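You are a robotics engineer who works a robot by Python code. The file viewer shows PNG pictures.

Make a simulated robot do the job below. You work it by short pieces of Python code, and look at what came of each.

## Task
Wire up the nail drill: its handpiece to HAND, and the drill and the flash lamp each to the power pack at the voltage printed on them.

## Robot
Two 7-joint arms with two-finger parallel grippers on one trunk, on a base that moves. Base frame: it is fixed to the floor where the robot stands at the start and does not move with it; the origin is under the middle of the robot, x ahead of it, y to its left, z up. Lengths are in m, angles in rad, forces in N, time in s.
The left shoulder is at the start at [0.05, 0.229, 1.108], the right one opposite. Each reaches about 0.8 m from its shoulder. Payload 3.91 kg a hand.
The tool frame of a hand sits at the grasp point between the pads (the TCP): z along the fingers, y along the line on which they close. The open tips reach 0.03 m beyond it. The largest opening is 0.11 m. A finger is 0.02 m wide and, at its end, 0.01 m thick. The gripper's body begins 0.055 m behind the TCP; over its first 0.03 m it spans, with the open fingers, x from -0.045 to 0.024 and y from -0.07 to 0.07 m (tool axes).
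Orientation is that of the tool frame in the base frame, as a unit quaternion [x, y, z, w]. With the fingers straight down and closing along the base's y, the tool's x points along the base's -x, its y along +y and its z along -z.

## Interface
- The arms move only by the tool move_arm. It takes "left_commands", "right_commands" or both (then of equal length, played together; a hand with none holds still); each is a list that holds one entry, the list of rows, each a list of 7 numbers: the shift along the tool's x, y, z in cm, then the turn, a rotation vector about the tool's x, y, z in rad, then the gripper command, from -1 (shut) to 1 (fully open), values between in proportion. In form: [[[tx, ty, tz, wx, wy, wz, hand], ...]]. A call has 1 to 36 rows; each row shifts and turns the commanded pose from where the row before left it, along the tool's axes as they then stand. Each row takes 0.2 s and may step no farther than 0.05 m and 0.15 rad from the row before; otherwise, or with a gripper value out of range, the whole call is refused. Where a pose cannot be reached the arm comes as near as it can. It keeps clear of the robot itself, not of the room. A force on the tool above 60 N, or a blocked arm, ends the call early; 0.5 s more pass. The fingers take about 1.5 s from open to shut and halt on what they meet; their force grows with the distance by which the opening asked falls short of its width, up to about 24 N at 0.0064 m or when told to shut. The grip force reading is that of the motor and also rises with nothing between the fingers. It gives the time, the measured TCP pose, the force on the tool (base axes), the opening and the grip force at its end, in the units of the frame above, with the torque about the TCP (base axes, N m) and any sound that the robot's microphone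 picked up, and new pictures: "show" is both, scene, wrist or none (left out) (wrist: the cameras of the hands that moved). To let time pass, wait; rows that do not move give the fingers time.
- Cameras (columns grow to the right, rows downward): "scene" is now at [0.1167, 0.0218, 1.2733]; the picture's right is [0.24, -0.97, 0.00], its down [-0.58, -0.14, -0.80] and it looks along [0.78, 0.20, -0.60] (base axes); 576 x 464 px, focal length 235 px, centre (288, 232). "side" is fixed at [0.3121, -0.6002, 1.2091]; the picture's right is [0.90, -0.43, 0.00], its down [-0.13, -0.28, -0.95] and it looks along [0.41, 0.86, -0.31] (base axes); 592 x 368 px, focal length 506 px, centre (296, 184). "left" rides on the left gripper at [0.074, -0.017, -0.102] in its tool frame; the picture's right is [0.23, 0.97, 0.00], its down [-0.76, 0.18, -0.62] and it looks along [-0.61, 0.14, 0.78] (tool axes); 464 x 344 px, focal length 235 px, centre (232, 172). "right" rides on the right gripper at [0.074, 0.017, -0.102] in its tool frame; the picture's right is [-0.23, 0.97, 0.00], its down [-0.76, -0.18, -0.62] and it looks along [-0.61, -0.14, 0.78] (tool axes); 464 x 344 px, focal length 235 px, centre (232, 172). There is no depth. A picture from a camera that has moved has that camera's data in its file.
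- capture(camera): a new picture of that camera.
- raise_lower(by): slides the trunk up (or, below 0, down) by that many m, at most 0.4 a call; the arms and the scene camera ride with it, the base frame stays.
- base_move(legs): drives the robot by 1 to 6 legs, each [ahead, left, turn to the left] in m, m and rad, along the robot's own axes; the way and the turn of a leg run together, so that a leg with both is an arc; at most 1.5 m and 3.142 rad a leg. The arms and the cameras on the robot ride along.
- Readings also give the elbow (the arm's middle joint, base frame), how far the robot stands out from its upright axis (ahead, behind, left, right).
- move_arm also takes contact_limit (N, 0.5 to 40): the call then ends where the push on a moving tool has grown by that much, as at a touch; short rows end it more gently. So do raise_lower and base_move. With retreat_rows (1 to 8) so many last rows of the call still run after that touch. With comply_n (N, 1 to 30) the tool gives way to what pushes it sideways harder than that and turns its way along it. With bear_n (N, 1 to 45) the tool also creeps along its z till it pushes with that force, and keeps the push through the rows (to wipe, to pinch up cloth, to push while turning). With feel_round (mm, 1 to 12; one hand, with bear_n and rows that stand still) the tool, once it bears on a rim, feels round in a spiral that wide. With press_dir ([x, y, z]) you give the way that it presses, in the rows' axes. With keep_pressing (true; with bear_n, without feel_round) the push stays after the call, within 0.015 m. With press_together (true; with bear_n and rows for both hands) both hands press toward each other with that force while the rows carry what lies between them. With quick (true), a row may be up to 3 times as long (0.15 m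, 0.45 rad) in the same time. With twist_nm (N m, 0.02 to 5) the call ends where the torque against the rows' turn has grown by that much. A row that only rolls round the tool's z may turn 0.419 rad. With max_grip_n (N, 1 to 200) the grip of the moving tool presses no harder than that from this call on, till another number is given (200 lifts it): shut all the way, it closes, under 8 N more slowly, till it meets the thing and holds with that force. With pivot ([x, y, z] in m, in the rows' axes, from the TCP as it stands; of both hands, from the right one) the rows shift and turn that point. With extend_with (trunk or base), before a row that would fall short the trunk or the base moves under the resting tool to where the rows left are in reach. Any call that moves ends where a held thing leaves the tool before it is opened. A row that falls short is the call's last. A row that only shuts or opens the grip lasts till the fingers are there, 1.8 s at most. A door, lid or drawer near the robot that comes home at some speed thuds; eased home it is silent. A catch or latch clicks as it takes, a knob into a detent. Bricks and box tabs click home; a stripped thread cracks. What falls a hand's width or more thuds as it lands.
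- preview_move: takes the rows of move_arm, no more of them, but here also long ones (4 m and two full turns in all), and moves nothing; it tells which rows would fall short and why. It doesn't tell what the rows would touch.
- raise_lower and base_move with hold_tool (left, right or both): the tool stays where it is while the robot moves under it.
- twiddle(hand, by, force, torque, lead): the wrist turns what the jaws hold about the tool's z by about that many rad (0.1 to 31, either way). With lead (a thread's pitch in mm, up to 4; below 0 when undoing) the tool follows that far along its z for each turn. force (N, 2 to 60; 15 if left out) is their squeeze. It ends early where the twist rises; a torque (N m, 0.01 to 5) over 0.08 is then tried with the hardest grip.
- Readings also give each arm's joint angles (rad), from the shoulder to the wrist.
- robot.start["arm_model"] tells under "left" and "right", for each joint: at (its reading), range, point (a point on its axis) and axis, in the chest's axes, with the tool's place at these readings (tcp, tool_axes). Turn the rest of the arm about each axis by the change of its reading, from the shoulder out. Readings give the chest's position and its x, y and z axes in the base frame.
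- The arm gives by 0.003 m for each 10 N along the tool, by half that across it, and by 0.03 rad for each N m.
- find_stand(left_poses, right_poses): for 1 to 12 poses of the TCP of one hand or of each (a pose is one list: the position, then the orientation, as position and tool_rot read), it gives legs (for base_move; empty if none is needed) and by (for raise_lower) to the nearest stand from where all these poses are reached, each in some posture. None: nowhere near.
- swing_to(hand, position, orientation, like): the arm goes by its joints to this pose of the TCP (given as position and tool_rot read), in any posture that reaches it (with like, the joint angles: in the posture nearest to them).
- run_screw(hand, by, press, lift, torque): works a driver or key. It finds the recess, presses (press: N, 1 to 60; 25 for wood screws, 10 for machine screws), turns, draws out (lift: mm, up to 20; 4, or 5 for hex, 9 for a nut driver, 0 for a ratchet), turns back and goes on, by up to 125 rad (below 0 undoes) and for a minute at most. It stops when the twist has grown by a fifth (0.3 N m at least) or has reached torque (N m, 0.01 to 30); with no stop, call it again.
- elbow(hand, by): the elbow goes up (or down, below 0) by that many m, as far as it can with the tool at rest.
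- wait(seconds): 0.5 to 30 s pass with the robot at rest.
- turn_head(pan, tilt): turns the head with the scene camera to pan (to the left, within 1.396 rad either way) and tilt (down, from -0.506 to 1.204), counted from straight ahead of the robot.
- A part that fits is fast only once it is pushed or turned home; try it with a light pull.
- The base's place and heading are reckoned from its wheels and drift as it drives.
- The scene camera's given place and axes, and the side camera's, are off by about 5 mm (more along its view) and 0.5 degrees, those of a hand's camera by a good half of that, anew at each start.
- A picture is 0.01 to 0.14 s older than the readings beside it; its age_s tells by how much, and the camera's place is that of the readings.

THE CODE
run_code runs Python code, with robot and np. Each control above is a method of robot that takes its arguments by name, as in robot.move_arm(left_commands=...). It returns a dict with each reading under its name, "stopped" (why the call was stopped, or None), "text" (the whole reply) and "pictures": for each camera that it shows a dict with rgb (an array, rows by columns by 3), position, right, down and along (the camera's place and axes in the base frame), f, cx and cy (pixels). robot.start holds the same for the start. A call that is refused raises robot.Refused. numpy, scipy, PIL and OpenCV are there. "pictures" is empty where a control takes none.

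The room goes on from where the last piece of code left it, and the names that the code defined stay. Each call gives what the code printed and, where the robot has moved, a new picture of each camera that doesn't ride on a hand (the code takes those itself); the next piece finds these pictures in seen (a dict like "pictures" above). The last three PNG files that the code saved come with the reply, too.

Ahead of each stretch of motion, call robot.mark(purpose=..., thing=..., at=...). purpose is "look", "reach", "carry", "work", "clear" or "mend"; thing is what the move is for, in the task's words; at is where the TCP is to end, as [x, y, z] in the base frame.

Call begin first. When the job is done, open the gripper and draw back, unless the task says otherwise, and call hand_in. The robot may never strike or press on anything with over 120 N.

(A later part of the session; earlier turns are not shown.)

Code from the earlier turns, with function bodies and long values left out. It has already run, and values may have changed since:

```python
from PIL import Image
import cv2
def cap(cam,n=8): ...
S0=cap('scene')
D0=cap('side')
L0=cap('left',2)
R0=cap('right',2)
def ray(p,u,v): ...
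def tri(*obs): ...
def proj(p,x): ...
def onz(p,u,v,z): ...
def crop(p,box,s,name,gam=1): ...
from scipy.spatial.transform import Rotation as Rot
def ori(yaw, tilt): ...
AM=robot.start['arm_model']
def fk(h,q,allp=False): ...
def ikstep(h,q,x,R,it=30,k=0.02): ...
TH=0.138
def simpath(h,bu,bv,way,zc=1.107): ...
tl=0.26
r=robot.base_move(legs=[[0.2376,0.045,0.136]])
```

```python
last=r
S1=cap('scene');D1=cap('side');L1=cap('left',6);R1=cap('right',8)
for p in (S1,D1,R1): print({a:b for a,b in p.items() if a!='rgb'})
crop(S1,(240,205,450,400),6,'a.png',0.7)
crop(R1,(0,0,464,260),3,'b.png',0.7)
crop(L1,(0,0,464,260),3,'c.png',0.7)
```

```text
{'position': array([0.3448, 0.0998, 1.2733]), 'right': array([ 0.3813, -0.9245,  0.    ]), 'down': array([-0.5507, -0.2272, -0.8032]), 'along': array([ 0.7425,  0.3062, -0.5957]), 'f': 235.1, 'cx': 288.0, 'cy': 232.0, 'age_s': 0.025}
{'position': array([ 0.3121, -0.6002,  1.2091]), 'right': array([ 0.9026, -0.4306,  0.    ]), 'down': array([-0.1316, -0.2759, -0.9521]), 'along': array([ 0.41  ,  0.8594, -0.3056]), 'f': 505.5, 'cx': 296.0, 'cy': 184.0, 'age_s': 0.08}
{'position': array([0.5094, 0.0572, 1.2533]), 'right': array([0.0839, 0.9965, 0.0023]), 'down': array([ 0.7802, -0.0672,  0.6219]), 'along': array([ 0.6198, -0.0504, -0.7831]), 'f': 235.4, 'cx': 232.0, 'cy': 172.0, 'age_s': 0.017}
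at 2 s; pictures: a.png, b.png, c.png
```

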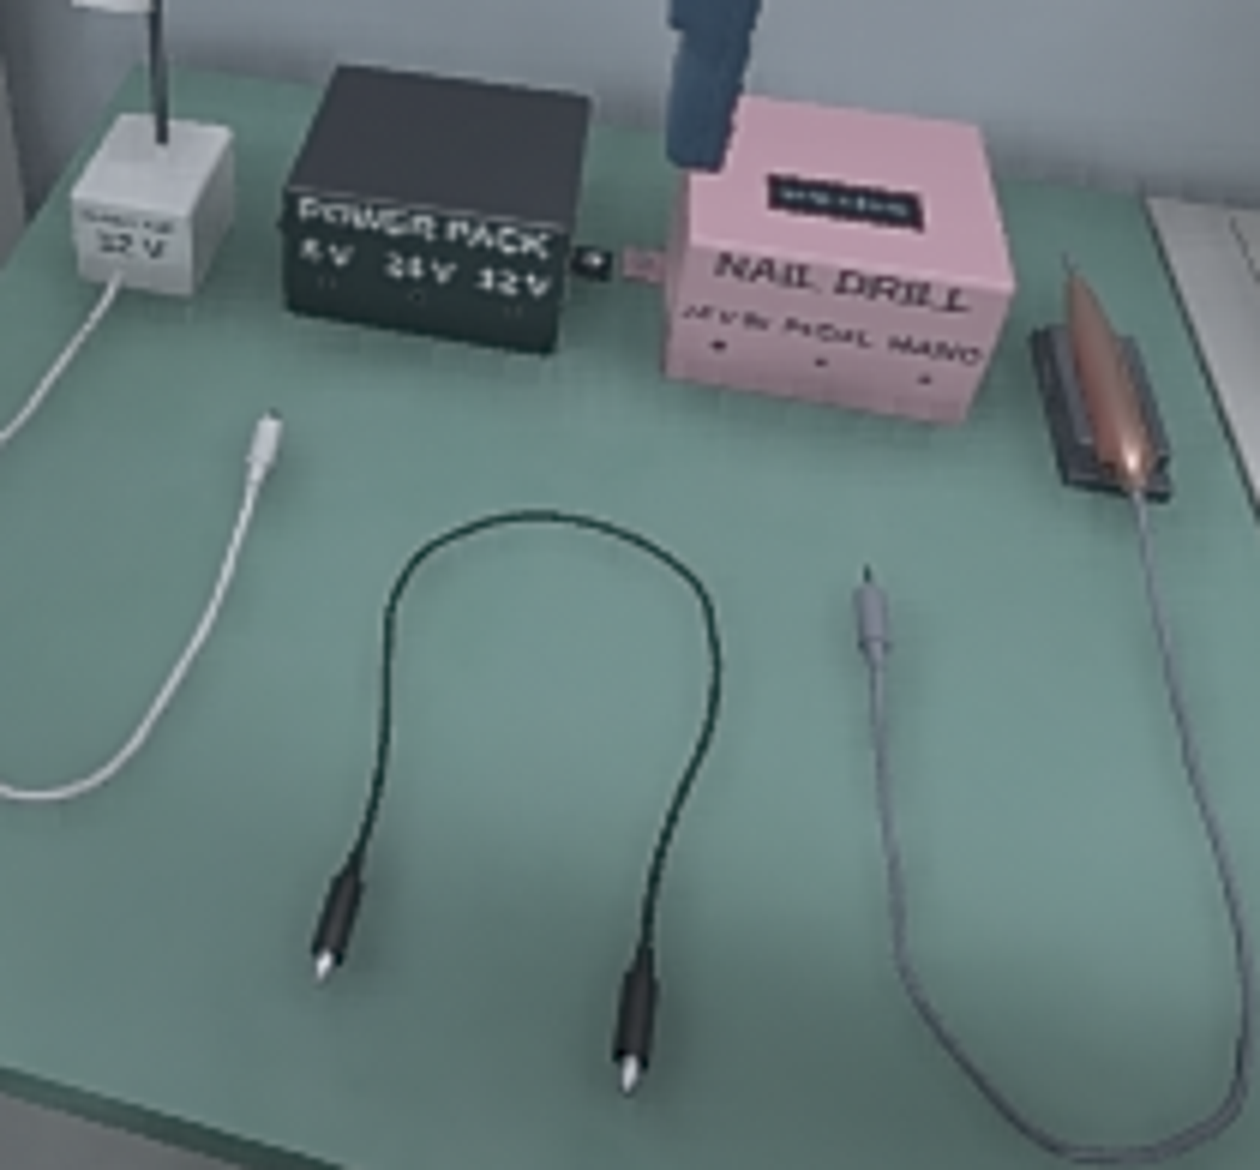

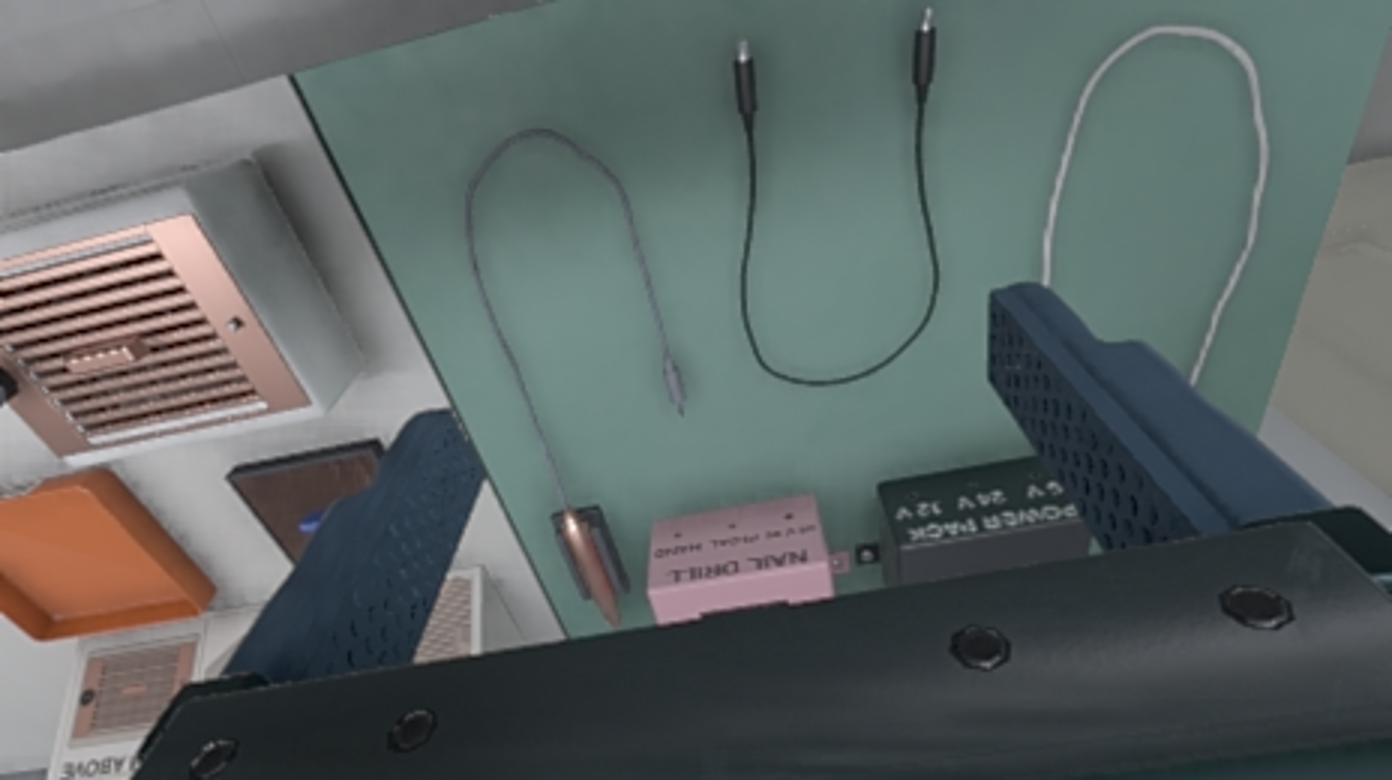

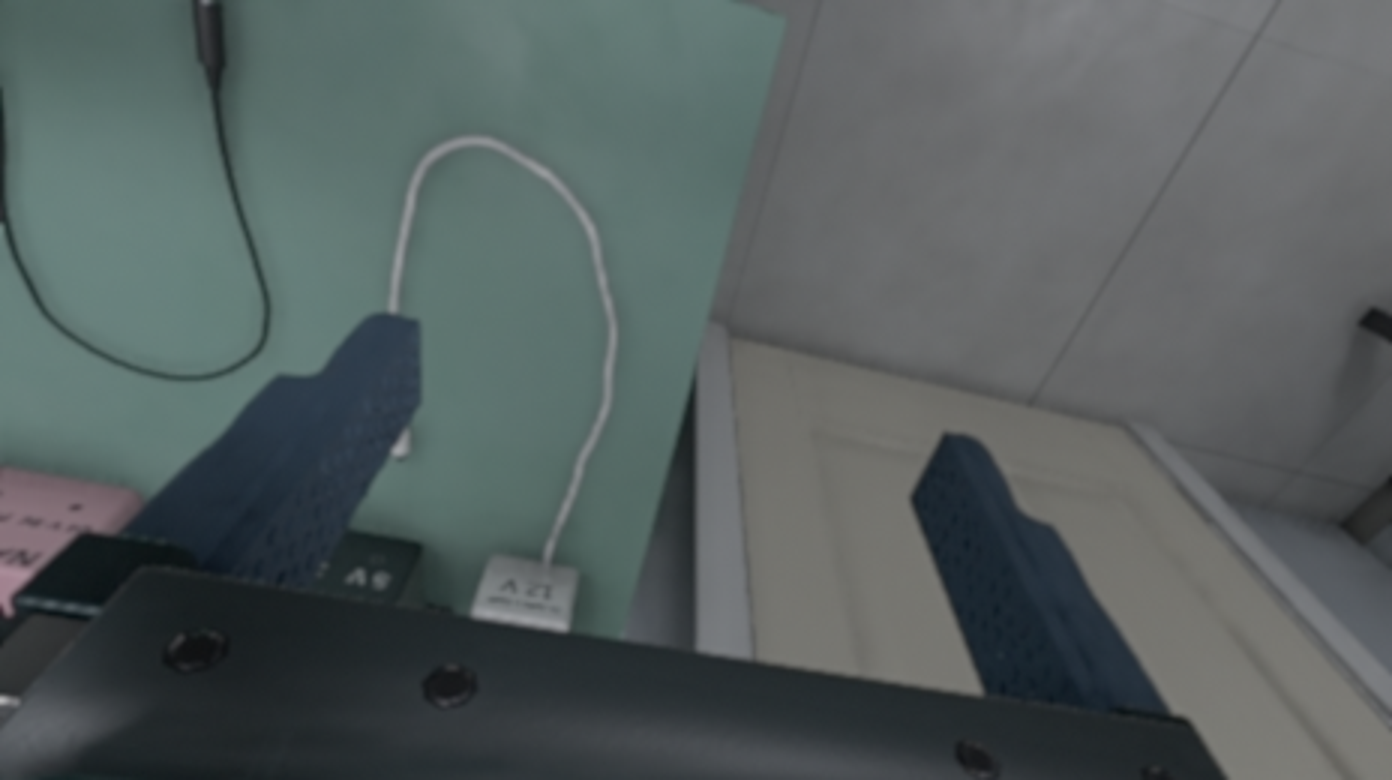

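```python
def s1(a): return (S1,240+a[0]/6,205+a[1]/6)
def r1(a): return (R1,a[0]/3,a[1]/3)
def l1(a): return (L1,a[0]/3,a[1]/3)
def d0(a): return (D0,200+a[0]/4,160+a[1]/4)
O={'hand':[s1((924,379)),r1((677,535)),d0((967,425))],'pedal':[s1((821,362)),r1((733,525)),d0((888,386))],'24in':[s1((718,346)),r1((789,516)),d0((816,350)),l1((76,507))],
'grey':[s1((872,614)),r1((674,382)),d0((712,526))],'greytip':[s1((867,567)),r1((682,414)),d0((759,510))],
'blkRtip':[s1((628,1090)),r1((743,42)),d0((193,569))],'blkR':[s1((636,1017)),r1((745,85)),d0((243,555))],
'blkLtip':[s1((321,979)),r1((928,9)),d0((101,463))],'blkL':[s1((337,918)),r1((924,53)),d0((148,454)),l1((210,35))],
'white':[s1((265,441)),d0((420,297))],'whitetip':[s1((272,411)),d0((453,291))],'24':[s1((417,296)),d0((620,254))],'12':[s1((512,312)),d0((678,282))]}
X={}
for k,o in O.items():
    x,e=tri(*o);X[k]=x;print(k,x,np.array(e)*1000,[onz(*a,0.784 if k not in('hand','pedal','24in','24','12') else 0.806)[:2] for a in o])
def pose(r,h): return np.array(r[h+'_position']),Rot.from_quat(r[h+'_tool_rot'])
for h,p in (('right',R1),('left',L1)):
    x,R=pose(last,h);w=last[h+'_gripper_width']/2
    print(h,R.inv().apply(p['position']-x))
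    for a in ([.01,w,.03],[-.01,w,.03],[.01,-w,.03],[-.01,-w,.03]): print(a,proj(p,x+R.apply(a))*3)
```

```text
hand [0.8839 0.0079 0.8043] [3.0933 2.9749 0.8844] [array([0.8839, 0.0052]), array([0.8821, 0.0111]), array([0.88  , 0.0041])]
pedal [0.8775 0.0538 0.8042] [3.8691 4.0059 0.8107] [array([0.8772, 0.0502]), array([0.8754, 0.0578]), array([0.8738, 0.0494])]
24in [0.8722 0.0996 0.8048] [3.3985 4.1255 1.7073 3.3387] [array([0.8698, 0.0963]), array([0.8699, 0.1034]), array([0.8679, 0.0945]), array([0.8759, 0.0983])]
grey [0.758  0.0173 0.7813] [4.5499 4.6565 1.1952] [array([0.76  , 0.0141]), array([0.7537, 0.0214]), array([0.7542, 0.0113])]
greytip [0.7846 0.0207 0.7802] [3.7439 3.8648 0.7947] [array([0.7835, 0.0178]), array([0.7811, 0.0247]), array([0.7796, 0.0139])]
blkRtip [0.5499 0.0758 0.7827] [4.9141 5.3375 0.935 ] [array([0.5503, 0.071 ]), array([0.5492, 0.0811]), array([0.5486, 0.0721])]
blkR [0.5712 0.0768 0.783 ] [4.1333 4.7627 1.0239] [array([0.5721, 0.0729]), array([0.5697, 0.0813]), array([0.5705, 0.0735])]
blkLtip [0.5436 0.1755 0.7838] [5.116  5.8804 1.2253] [array([0.5443, 0.1704]), array([0.5427, 0.1814]), array([0.5429, 0.1725])]
blkL [0.5668 0.1772 0.7823] [4.5943 6.1241 1.4933 5.9951] [array([0.5644, 0.1724]), array([0.5628, 0.1816]), array([0.5643, 0.1715]), array([0.5726, 0.1773])]
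white [0.7531 0.2797 0.782 ] [0.1732 0.1732] [array([0.7516, 0.279 ]), array([0.7507, 0.2753])]
whitetip [0.7752 0.2854 0.7787] [0.3862 0.3862] [array([0.7701, 0.2833]), array([0.77  , 0.2749])]
24 [0.8507 0.2395 0.8041] [0.2099 0.2099] [array([0.849 , 0.2389]), array([0.8479, 0.2353])]
12 [0.8562 0.1927 0.8051] [0.2484 0.2484] [array([0.8556, 0.1926]), array([0.8546, 0.1907])]
right [ 0.0738  0.017  -0.1023]
[0.01, 0.0549, 0.03] [959.1992 307.8576]
[-0.01, 0.0549, 0.03] [959.2284 396.979 ]
[0.01, -0.0549, 0.03] [436.812  419.6556]
[-0.01, -0.0549, 0.03] [475.3583 492.2636]
left [ 0.0724 -0.0179 -0.1001]
[0.01, 0.05515, 0.03] [964.2398 417.9192]
[-0.01, 0.05515, 0.03] [924.4273 491.6003]
[0.01, -0.05515, 0.03] [430.481  304.3933]
[-0.01, -0.05515, 0.03] [430.7076 395.3768]
at 2 s; pictures: none, as the robot has not moved
```

```python
from scipy.interpolate import CubicSpline, PchipInterpolator
TL=0.15
def gcmd(w): return float(np.clip(w/0.11*2-1,-1,1))
def rows_from(x0,R0,poses):
    rows=[]
    for x,R,g in poses:
        rows.append([float(v) for v in np.r_[R0.inv().apply(x-x0)*100,(R0.inv()*R).as_rotvec(),g]]);x0,R0=x,R
    return rows
def ease(n,a=0.25):
    t=np.linspace(0,1,400);v=np.clip(np.minimum(t/a,(1-t)/a),0.04,1);s=np.cumsum(v);s=(s-s[0])/(s[-1]-s[0])
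    return np.interp(np.arange(1,n+1)/n,t,s)
def bez(P,t):
    P=[np.array(p,float) for p in P]
    while len(P)>1: P=[a*(1-t)+b*t for a,b in zip(P,P[1:])]
    return P[0]
def plan(h,ctrl,R1_,g,n,g0=None):
    x0,R0_=pose(last,h);d=(R1_*R0_.inv()).as_rotvec() if R1_ is not None else np.zeros(3)
    ps=[(bez([x0]+list(ctrl),s),Rot.from_rotvec(d*s)*R0_,g if g0 is None else g0+(g-g0)*s) for s in ease(n)]
    return rows_from(x0,R0_,ps)
def run(h,rows,**kw):
    global last
    last=robot.move_arm(**{h+'_commands':[rows]},**kw);rep(h);return last
def rep(h):
    x,R=pose(last,h);M=R.as_matrix()
    print('t',last['time_s'],'stop:',last['stopped'],'| x',x,'yaw %.3f tilt %.3f roll %.3f'%(np.arctan2(-M[0,1],M[1,1]),np.arcsin(-M[2,0]),M[2,1]),'F',last[h+'_contact_force'],'T',last[h+'_wrist_torque'],'w',last[h+'_gripper_width'],last[h+'_finger_force'],'q',last[h+'_joint angles'],{k:v for k,v in last.items() if k not in robot.start})
def hcap(h,n=8):
    p=cap(h,n);p['tcp']=pose(last,h);p['w']=last[h+'_gripper_width'];p['cam']=h;return p
for p,h in((R1,'right'),(L1,'left')): p['tcp']=pose(last,h);p['w']=last[h+'_gripper_width'];p['cam']=h
rows=plan('right',[[0.74,0.013,1.02],[0.748,0.014,0.865]],ori(0.135,TL),gcmd(0.036),14,g0=1)
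print(robot.preview_move(right_commands=[rows])['text'])
robot.mark(purpose="reach",thing="handpiece plug",at=[0.748,0.014,0.81])
run('right',rows)
R2=hcap('right');crop(R2,(80,0,400,240),4,'a.png',0.7)
```

```text
every row is in reach
t 5.1 stop: None | x [0.7475 0.0159 0.8645] yaw 0.133 tilt 0.149 roll 0.002 F [0.3, 0.5, 0.5] T [-0.03, -0.01, -0.02] w 0.037 0.0 q [1.576, 0.552, -1.751, 1.655, -1.717, 1.326, -1.997] {"right joints allow a turn about the tool's z of": [5.061, -0.873]}
at 5 s; pictures: scene, side, a.png
```

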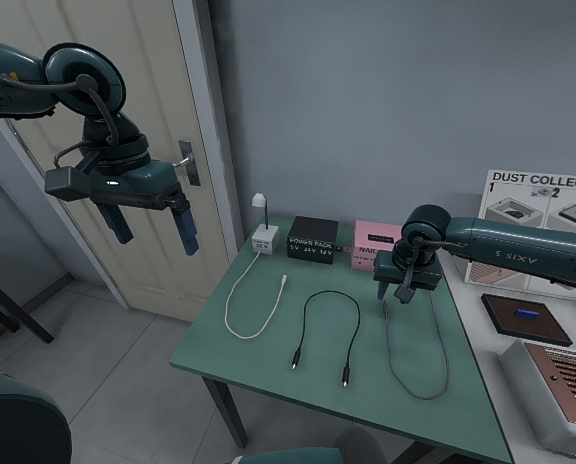

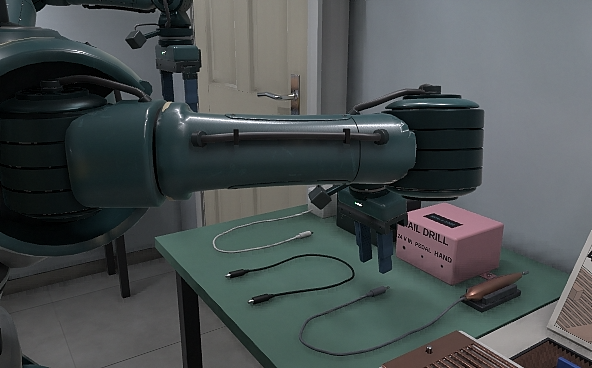

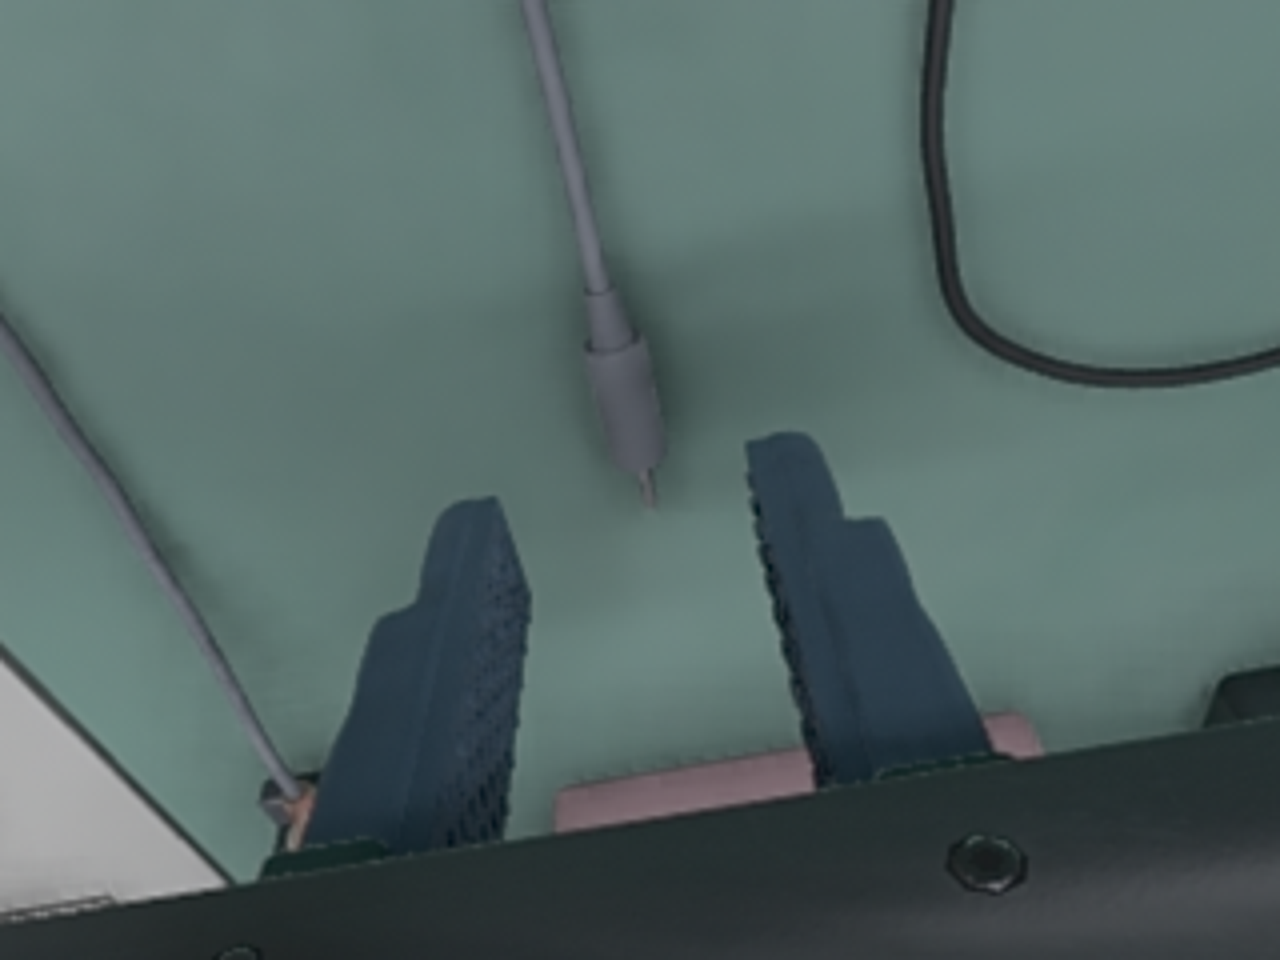

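```python
S2=cap('scene');D2=cap('side');P2=pose(last,'right');W2=last['right_gripper_width']
from PIL import ImageDraw
def tiles(items,name,half=12,s=14,cols=4,gam=0.7):
    # each tile: centred on integer pixel, ticks each 2 px; optional marks
    W=2*half*s;rowsn=(len(items)+cols-1)//cols
    out=Image.new('RGB',(cols*W,rowsn*W))
    for i,it in enumerate(items):
        p,u,v=it[:3];cu,cv=int(round(u)),int(round(v))
        a=np.pad(np.asarray(p['rgb'],float),((half,half),(half,half),(0,0)),mode='edge')[cv:cv+2*half,cu:cu+2*half]
        a=(a/255)**gam;a=(a-a.min())/(a.max()-a.min())*255
        im=Image.fromarray(a.astype(np.uint8)).resize((W,W),Image.BICUBIC);d=ImageDraw.Draw(im)
        for (uu,vv) in [(u,v)]+list(it[4] if len(it)>4 else []):
            x,y=(uu-cu+half)*s,(vv-cv+half)*s;d.line([x-4,y,x+4,y],fill='red');d.line([x,y-4,x,y+4],fill='red')
        d.text((3,3),'%s %.1f %.1f'%(it[3] if len(it)>3 else '',u,v),fill='yellow');d.rectangle([0,0,W-1,W-1],outline='white')
        out.paste(im,((i%cols)*W,(i//cols)*W))
    out.save(name)
def r2(a): return (R2,80+a[0]/4,a[1]/4)
tiles([r1((990,292))+('a',),r1((989,378))+('b',),r1((455,410))+('c',),r1((485,478))+('d',),r2((746,441))+('a',),r2((496,496))+('c',),r2((531,592))+('d',),r2((651,507))+('tip',),
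 l1((419,320))+('c',),l1((421,402))+('d',),l1((945,433))+('a',),l1((911,497))+('b',)],'a.png')
crop(D2,(340,220,460,310),12,'b.png',0.7)
crop(S2,(340,240,440,330),12,'c.png',0.7)
```

```text
at 5 s; pictures: a.png, b.png, c.png
```

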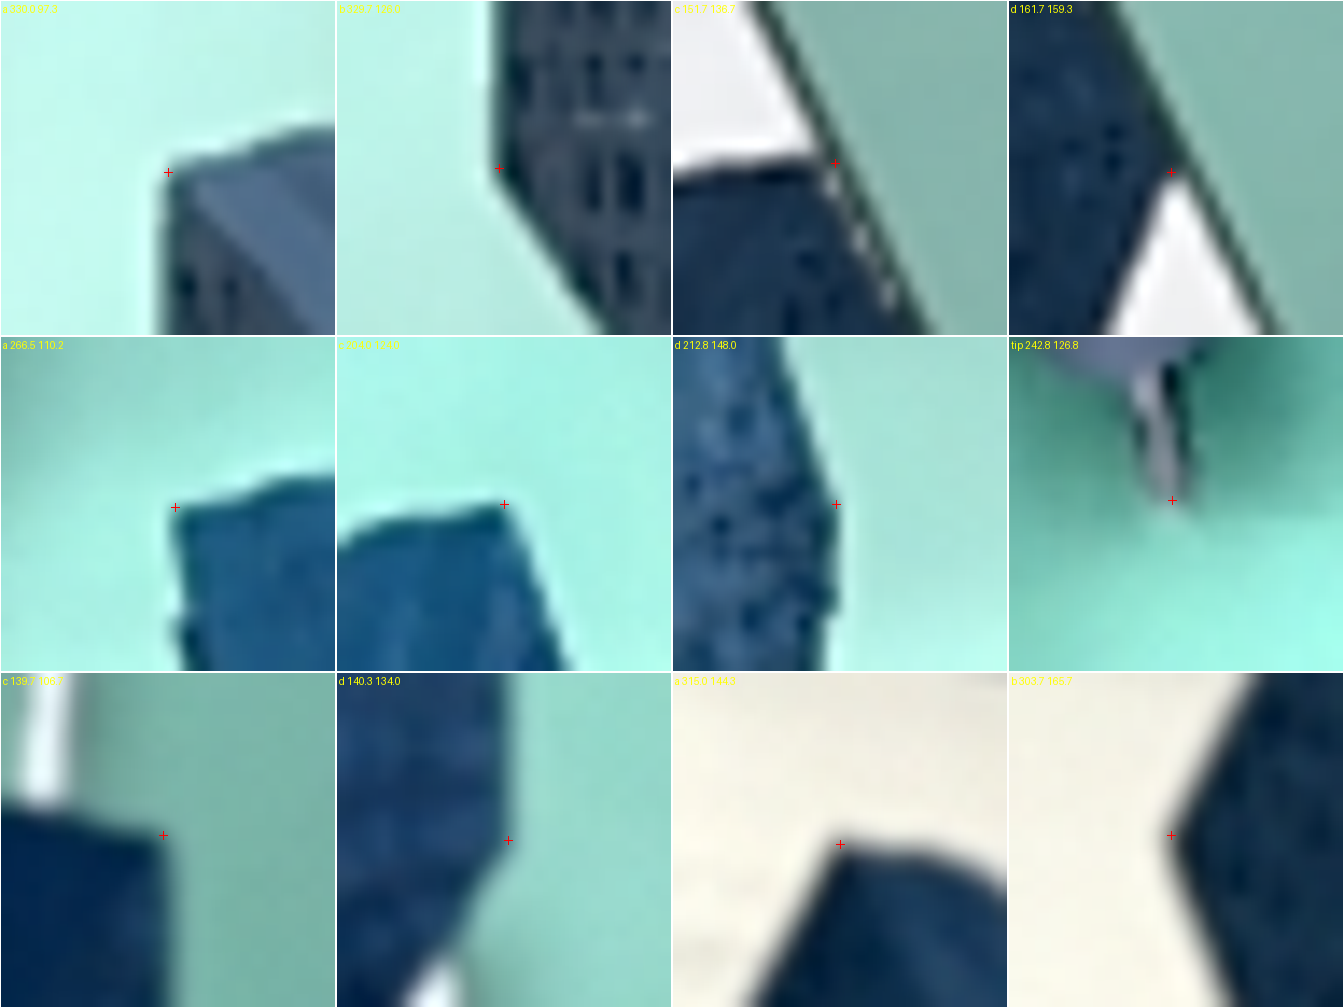

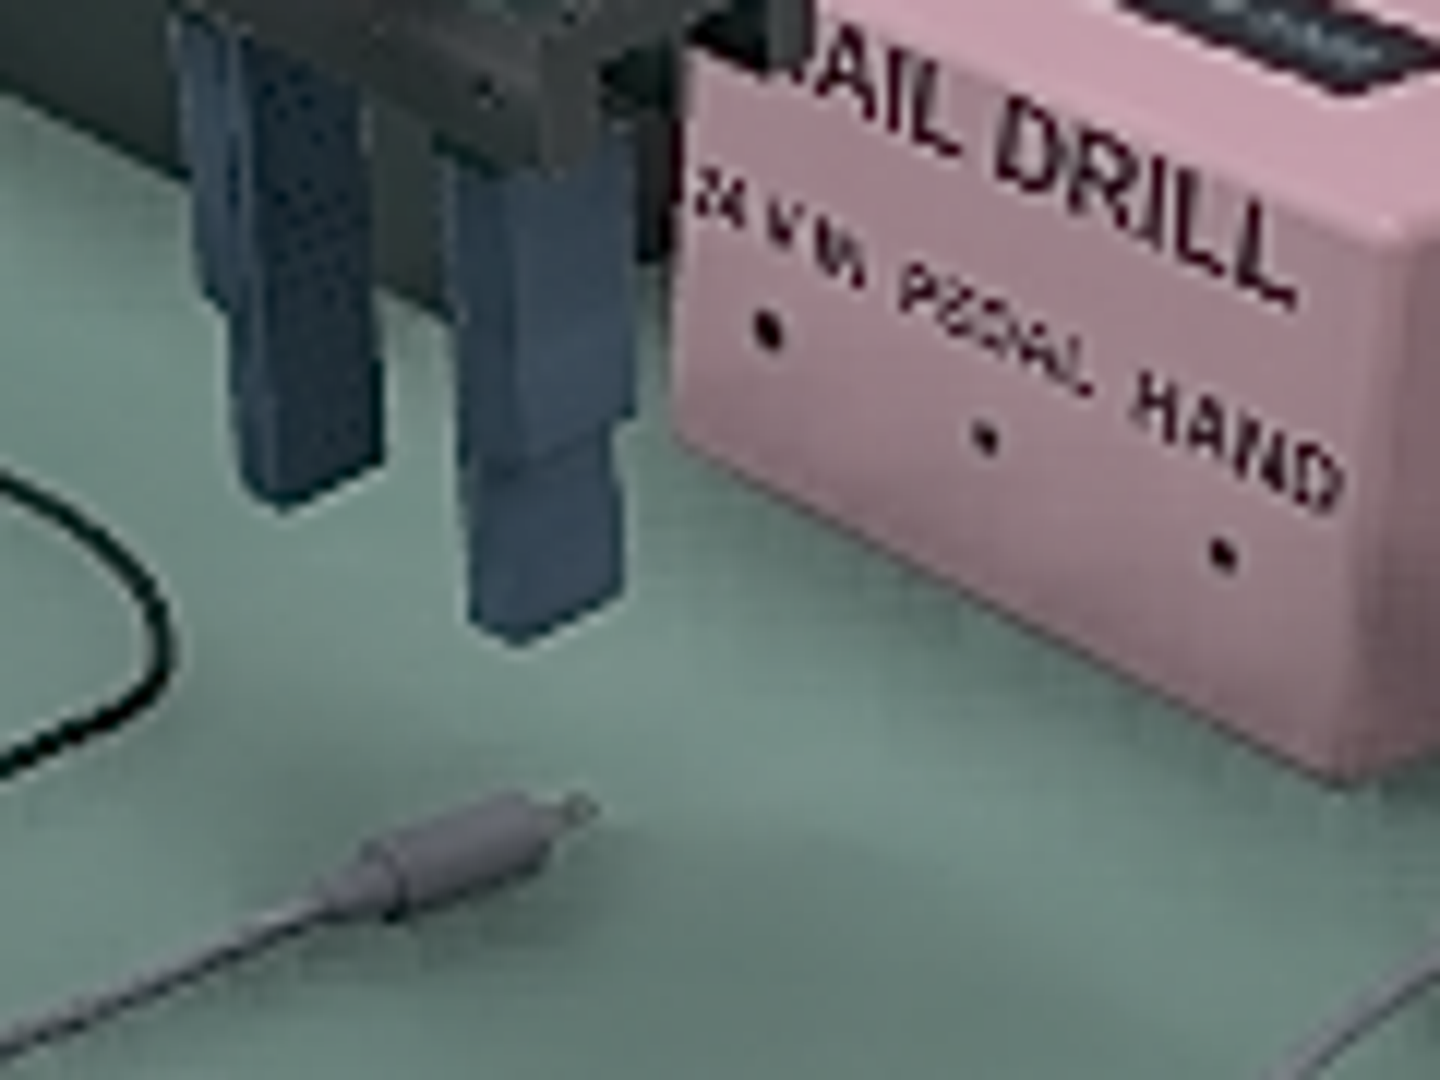

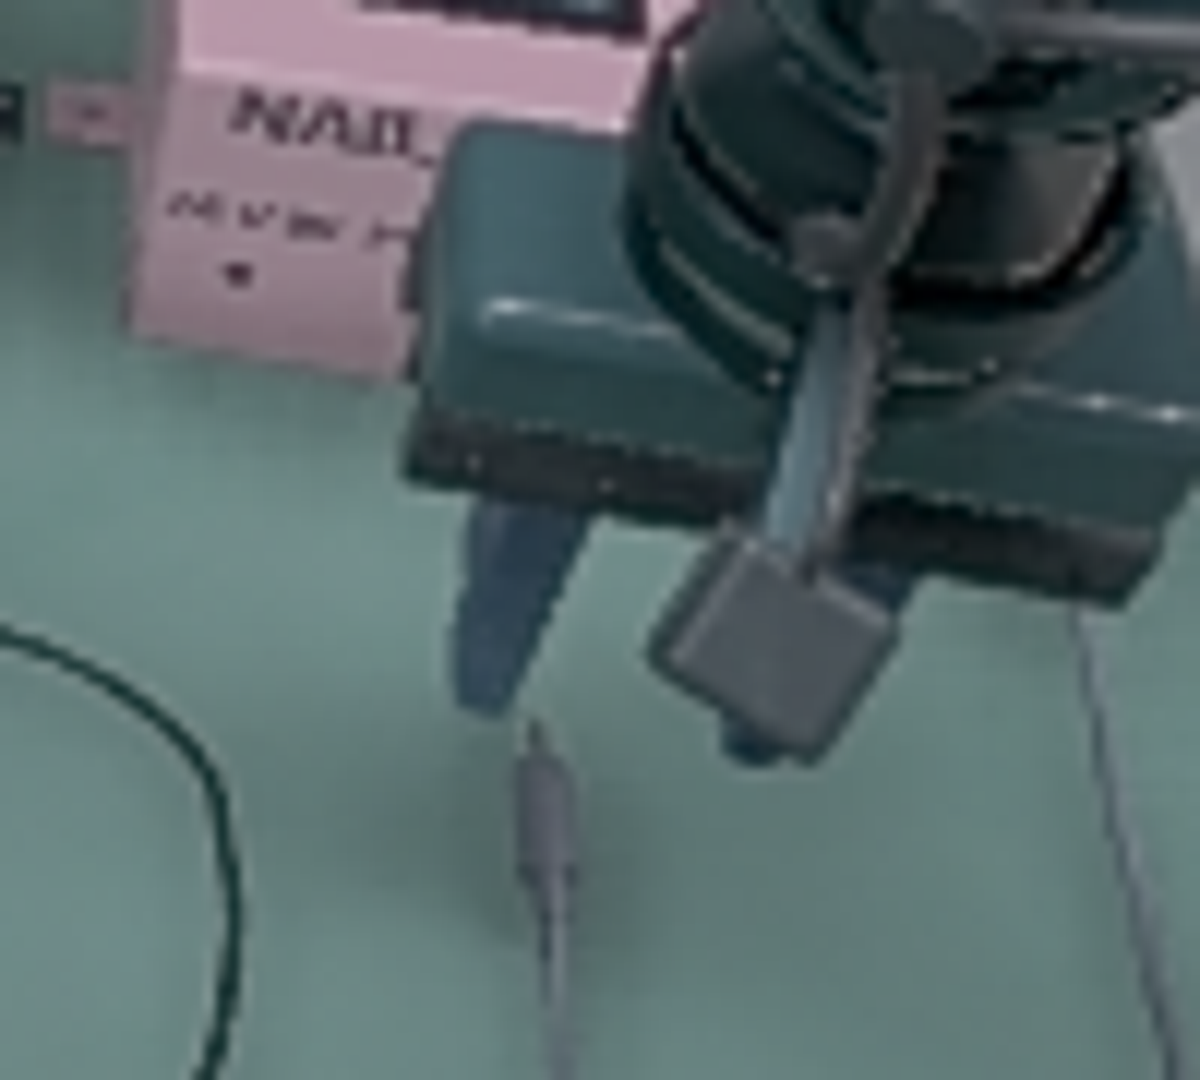

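```python
c=robot.capture(camera='right');print(c['text'])
for p in (R1,R2,L1):
    x,R=p['tcp'];print(R.inv().apply(p['position']-x),R.inv().apply(p['right']),R.inv().apply(p['along']))
for h in ('left','right'):
    x,R=pose(robot.start,h);p=robot.start['pictures'][h];print(h,R.inv().apply(p['position']-x),R.inv().apply(p['right']),R.inv().apply(p['along']))
def blob(p,u,v,r=3,sign=-1):
    g=np.asarray(p['rgb'],float).mean(2)
    for _ in range(3):
        yy,xx=np.mgrid[0:g.shape[0],0:g.shape[1]]+0.5;d=np.hypot(xx-u,yy-v)
        bg=np.median(g[(d>r)&(d<r+2)]);w=np.clip(sign*(g-bg),0,None)*(d<=r);w=np.clip(w-0.15*w.max(),0,None)
        u,v=(w*xx).sum()/w.sum(),(w*yy).sum()/w.sum()
    return (p,u,v)
def s0(a): return (S0,200+a[0]/6,150+a[1]/6)
def d2(a): return (D2,340+a[0]/12,220+a[1]/12)
def s2(a): return (S2,340+a[0]/12,240+a[1]/12)
for k,a in (('hand',(858,390)),('pedal',(783,387)),('24in',(709,384))):
    O[k]=[blob(*o,r=2.3) for o in O[k]+[s0(a)]];print(k,[np.round(o[1:],2) for o in O[k]])
```

```text
taken
[ 0.0738  0.017  -0.1023] [-0.2262  0.9741 -0.0023] [-0.6061 -0.1389  0.7831]
[ 0.0732  0.0159 -0.1025] [-0.2272  0.9738 -0.0014] [-0.6066 -0.1405  0.7824]
[ 0.0724 -0.0179 -0.1001] [ 0.2261  0.9741 -0.0011] [-0.6077  0.142   0.7814]
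left [ 0.0726 -0.0168 -0.1009] [0.2265 0.9741 0.0016] [-0.6098  0.1405  0.7801]
right [ 0.0729  0.0183 -0.1024] [-0.2248  0.9745 -0.0003] [-0.6053 -0.1393  0.7837]
hand [array([394.17, 268.34]), array([225.87, 178.36]), array([441.95, 266.33]), array([343.19, 215.3 ])]
pedal [array([376.88, 265.48]), array([244.09, 175.32]), array([422.14, 256.55]), array([330.5, 214.5])]
24in [array([359.78, 262.66]), array([262.99, 172.12]), array([404.03, 247.61]), array([ 25.36, 169.13]), array([318.11, 213.78])]
at 5 s; pictures: none, as the robot has not moved
```

```python
from scipy.optimize import least_squares
def camR(p): return Rot.from_matrix(np.array([p['right'],p['down'],p['along']]).T)
MT={}
for h,ps in (('right',[R1,R2]),('left',[L1])):
    ps=ps+[dict(robot.start['pictures'][h],tcp=pose(robot.start,h))]
    MT[h]=(np.array([0.0737,0.017 if h=='right' else -0.017,-0.1018]),Rot.concatenate([p['tcp'][1].inv()*camR(p) for p in ps]).mean())
PIC={};STOP={};OBS=[]
def addpic(n,p,cam,pre=False):
    p['name']=n;p['cam']=cam;p['pre']=pre;PIC[n]=p
    if cam in MT:
        Rc=camR(p)*MT[cam][1].inv();xc=p['position']-Rc.apply(MT[cam][0])
        STOP[n]=((xc+p['tcp'][0])/2,Rot.concatenate([Rc,p['tcp'][1]]).mean(),p['w'])
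def ob(k,o,s=0.5): OBS.append((k,o[0]['name'],o[1],o[2],s))
for n,c in (('S0','scene'),('S1','scene'),('S2','scene'),('D0','side'),('D2','side'),('R1','right'),('R2','right'),('L1','left')): addpic(n,globals()[n],c,n=='S0')
for k,os in O.items():
    for o in os: ob(k,o,0.25 if k in('hand','pedal','24in') else 0.7)
# finger corners: ('F',stop,sx,sy)
for st,sx,sy,o in [('R1',1,1,(R1,329.7,97.3)),('R1',-1,1,(R1,329.4,126.5)),('R1',1,-1,(R1,150.6,136)),('R1',-1,-1,(R1,161.7,159.5)),('R2',1,1,(R2,266.3,110.2)),('R2',1,-1,(R2,204.2,124)),('R2',-1,-1,(R2,213,148.3)),
  ('L1',1,-1,(L1,139.9,106.7)),('L1',-1,-1,(L1,140.5,134.6)),('L1',1,1,(L1,314.5,143.7)),('L1',-1,1,(L1,303.5,166.3)),
  ('R2',1,1,d2((284,516))),('R2',-1,1,d2((386,462))),('R2',1,1,s2((503,718)))]: ob(('F',st,sx,sy),o,0.4)
ob('greytip',(R2,242.6,126),0.6);ob('grey',r2((627,408)),0.8)
for o in (r2((556,789)),s1((963,424)),d2((1348,791)),r1((652,519)),s0((893,427))): ob('drillBR',o,1.2)
for o in (r2((1025,709)),s1((667,376)),r1((815,494)),s0((671,415)),l1((141,492))): ob('drillBL',o,1.2)
for o in (r2((1220,675)),s1((554,354)),r1((877,484)),s0((587,408)),d0((711,346))): ob('packBR',o,1.2)
for o in (s1((287,308)),l1((424,542)),s0((380,400)),d0((548,265))): ob('packBL',o,1.2)
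SOL={}
def solve(verbose=True):
    keys=[];init={};pri={}
    def add(k,v,s=None):
        if k not in init: keys.append(k);init[k]=np.array(v,float);pri[k]=None if s is None else (np.array(v,float),np.array(s,float))
    add('scene',[0]*6,[.005,.005,.008,.009,.009,.009]);add('side',[0]*6,[.008,.006,.01,.009,.012,.009])
    for h in MT: add(h,[0]*6,[.003,.003,.004,.006,.006,.006])
    add('drift',[0]*3,[.005,.005,.01]);add('fing',[.01,.03,0],[.0007,.0003,.0005])
    for k,n,u,v,s in OBS:
        c=PIC[n]['cam']
        if c!='side': add(('P',n),[0]*6,[.0006]*3+[.0015]*3)
        if isinstance(k,tuple): add(('P',k[1]),[0]*6,[.0006]*3+[.0015]*3)
        if isinstance(k,tuple) and k[0]=='T': add(k[2],*TP[k[2]])
        if isinstance(k,str) and k not in init:
            if k in WP: add(k,*WP[k])
            else: add(k,tri(*[(PIC[o[1]],o[2],o[3]) for o in OBS if o[0]==k])[0])
    idx={};i=0
    for k in keys: idx[k]=slice(i,i+len(init[k]));i+=len(init[k])
    x0=np.concatenate([SOL.get(k,init[k]) for k in keys])
    rv=lambda a: cv2.Rodrigues(np.array(a,float))[0]
    CM={n:camR(p).as_matrix() for n,p in PIC.items()};SM={n:s[1].as_matrix() for n,s in STOP.items()};MM={h:m[1].as_matrix() for h,m in MT.items()}
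    def geo(x):
        g=lambda k:x[idx[k]] if k in idx else np.zeros(6)
        st={n:(s[0]+g(('P',n))[:3],rv(g(('P',n))[3:])@SM[n]) for n,s in STOP.items()};cm={}
        for n,p in PIC.items():
            c=p['cam']
            if c in MT: o=st[n][0]+st[n][1]@MT[c][0];R=st[n][1]@MM[c]
            else: o=p['position']+g(('P',n))[:3];R=rv(g(('P',n))[3:])@CM[n]
            o=o+R@g(c)[:3];R=R@rv(g(c)[3:])
            if p['pre']: d=g('drift');Z=rv([0,0,d[2]]);o=Z@o+[d[0],d[1],0];R=Z@R
            cm[n]=(o,R)
        return st,cm
    def res(x):
        st,cm=geo(x);r=[];f=x[idx['fing']]
        for k,n,u,v,s in OBS:
            if isinstance(k,str): Xw=x[idx[k]]
            elif k[0]=='F': Xw=st[k[1]][0]+st[k[1]][1]@[k[2]*f[0],k[3]*(STOP[k[1]][2]/2+f[2]),f[1]]
            else: Xw=st[k[1]][0]+st[k[1]][1]@x[idx[k[2]]]
            d=cm[n][1].T@(Xw-cm[n][0]);p=PIC[n]
            r+=[(p['cx']+p['f']*d[0]/d[2]-u)/s,(p['cy']+p['f']*d[1]/d[2]-v)/s]
        for k in keys:
            if pri[k] is not None: r+=list((x[idx[k]]-pri[k][0])/pri[k][1])
        for c in CON: r+=list(np.atleast_1d(c(lambda k:x[idx[k]])))
        return np.array(r)
    s=least_squares(res,x0,x_scale=1e-3,loss='soft_l1',f_scale=2.0,max_nfev=25)
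    sd=np.sqrt(np.diag(np.linalg.pinv(s.jac.T@s.jac)))
    for k in keys: SOL[k]=s.x[idx[k]];SD[k]=sd[idx[k]]
    st,cm=geo(s.x);FST.update(st)
    for n,(o,R) in cm.items(): FC[n]=dict(PIC[n],position=o,right=R[:,0],down=R[:,1],along=R[:,2])
    rr=s.fun[:2*len(OBS)].reshape(-1,2);print('rms',np.sqrt((rr**2).mean()),[(o[0],o[1],(e*o[4]).round(1)) for o,e in zip(OBS,rr) if abs(e).max()>2])
    for k in keys:
        if verbose is True or k in verbose: print(k,SOL[k],(SD[k]*1000).round(1))
SD={};FST={};FC={};TP={};WP={}
CON=[lambda g:[(g(k)[2]-g('hand')[2])/0.0001 for k in('pedal','24in','24','12')],
 lambda g:[(g(k)[2]-g('grey')[2])/0.0005 for k in('blkR','blkL','white','blkRtip','blkLtip','greytip','whitetip')],
 lambda g:[(g(k)[2]-g('drillBR')[2])/0.0001 for k in('drillBL','packBR','packBL')],
 lambda g:(g('hand')+g('24in')-2*g('pedal'))/0.0001]
solve()
```

```text
rms 0.4683008971451857 [(('F', 'R2', -1, -1), 'R2', array([0. , 0.9]))]
scene [-0.0023 -0.0024  0.0003  0.0046  0.0026  0.0063] [2.9 3.4 2.4 5.  4.5 4.4]
side [ 0.0044  0.0012  0.0002  0.0058 -0.003  -0.0032] [4.4 3.3 2.9 3.6 5.  3.5]
right [-0.0037  0.0026  0.0022 -0.0027 -0.0019 -0.0007] [0.5 0.5 0.8 2.7 2.8 2.1]
left [ 0.0025 -0.0018 -0.0023  0.0015 -0.0032 -0.0015] [0.5 0.6 0.7 3.6 3.  1.9]
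drift [0.0007 0.0005 0.0039] [3.3 4.3 5.2]
fing [0.0095 0.03   0.0006] [0.1 0.3 0.2]
('P', 'S1') [-0.      0.0001 -0.      0.0003  0.0001 -0.0001] [0.6 0.6 0.6 1.4 1.2 1.4]
hand [0.8845 0.0068 0.809 ] [1.3 1.  1.2]
('P', 'R1') [ 0.0001  0.0001 -0.0001  0.0002  0.      0.0003] [0.6 0.6 0.6 1.4 1.4 1.4]
('P', 'S0') [ 0.      0.      0.     -0.     -0.0001  0.0001] [0.6 0.6 0.6 1.5 1.4 1.5]
pedal [0.8784 0.0524 0.809 ] [1.3 0.9 1.2]
24in [0.8723 0.098  0.809 ] [1.3 1.  1.2]
('P', 'L1') [-0.0001 -0.      0.0001 -0.0002 -0.0001 -0.    ] [0.6 0.6 0.6 1.5 1.5 1.4]
grey [0.761  0.0167 0.7849] [1.1 0.8 1.1]
greytip [0.7856 0.0199 0.7849] [1.1 0.8 1.2]
blkRtip [0.553  0.0756 0.7849] [1.  1.2 1.2]
blkR [0.5744 0.0766 0.785 ] [1.  1.2 1.2]
blkLtip [0.547  0.1757 0.785 ] [1.1 1.3 1.2]
blkL [0.5681 0.1766 0.7849] [1.  1.1 1.2]
white [0.7566 0.2833 0.785 ] [2.1 2.3 1.2]
whitetip [0.7768 0.2864 0.7848] [2.2 2.5 1.2]
24 [0.8528 0.2412 0.809 ] [2.4 2.3 1.2]
12 [0.8589 0.1951 0.809 ] [2.2 2.1 1.2]
('P', 'R2') [-0.0001 -0.0002 -0.     -0.     -0.0001 -0.0003] [0.6 0.6 0.6 1.5 1.5 1.5]
('P', 'S2') [ 0.     -0.0001  0.     -0.0002 -0.0001 -0.0001] [0.6 0.6 0.6 1.4 1.3 1.4]
drillBR [ 0.8907 -0.0158  0.7806] [2.2 1.4 1.6]
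drillBL [0.8721 0.1213 0.7806] [2.2 1.4 1.6]
packBR [0.8658 0.1736 0.7806] [2.3 1.8 1.6]
packBL [0.8479 0.3085 0.7806] [2.8 2.2 1.6]
at 5 s; pictures: none, as the robot has not moved
```

```python
def U(a): return np.array([np.cos(a),np.sin(a),0])
def V(a): return np.array([-np.sin(a),np.cos(a),0])
Z=np.array([0,0,1.])
Rg=ori(0.132,TL);ZG=0.0265
xg=SOL['grey']-0.002*U(0.132)-Rg.apply([0,0,ZG]);print(xg)
robot.mark(purpose="reach",thing="handpiece plug",at=list(xg))
run('right',plan('right',[xg+0.02*Z,xg+0.001*Z],Rg,gcmd(0.028),6))
R3=hcap('right');D3=cap('side');addpic('R3',R3,'right');addpic('D3',D3,'side');print(STOP['R3'][0])
crop(R3,(170,70,320,200),8,'a.png',0.7);crop(D3,(340,240,440,320),12,'b.png',0.7)
```

```text
[0.7551 0.0159 0.8111]
t 6.9 stop: None | x [0.7567 0.0161 0.8126] yaw 0.133 tilt 0.149 roll 0.002 F [-0.3, 0.5, 0.3] T [0.02, -0.04, 0.04] w 0.0278 0.1 q [1.484, 0.524, -1.789, 1.574, -1.787, 1.239, -2.018] {"right joints allow a turn about the tool's z of": [5.585, -0.873]}
[0.7563 0.0152 0.8127]
at 7 s; pictures: scene, side, a.png, b.png
```

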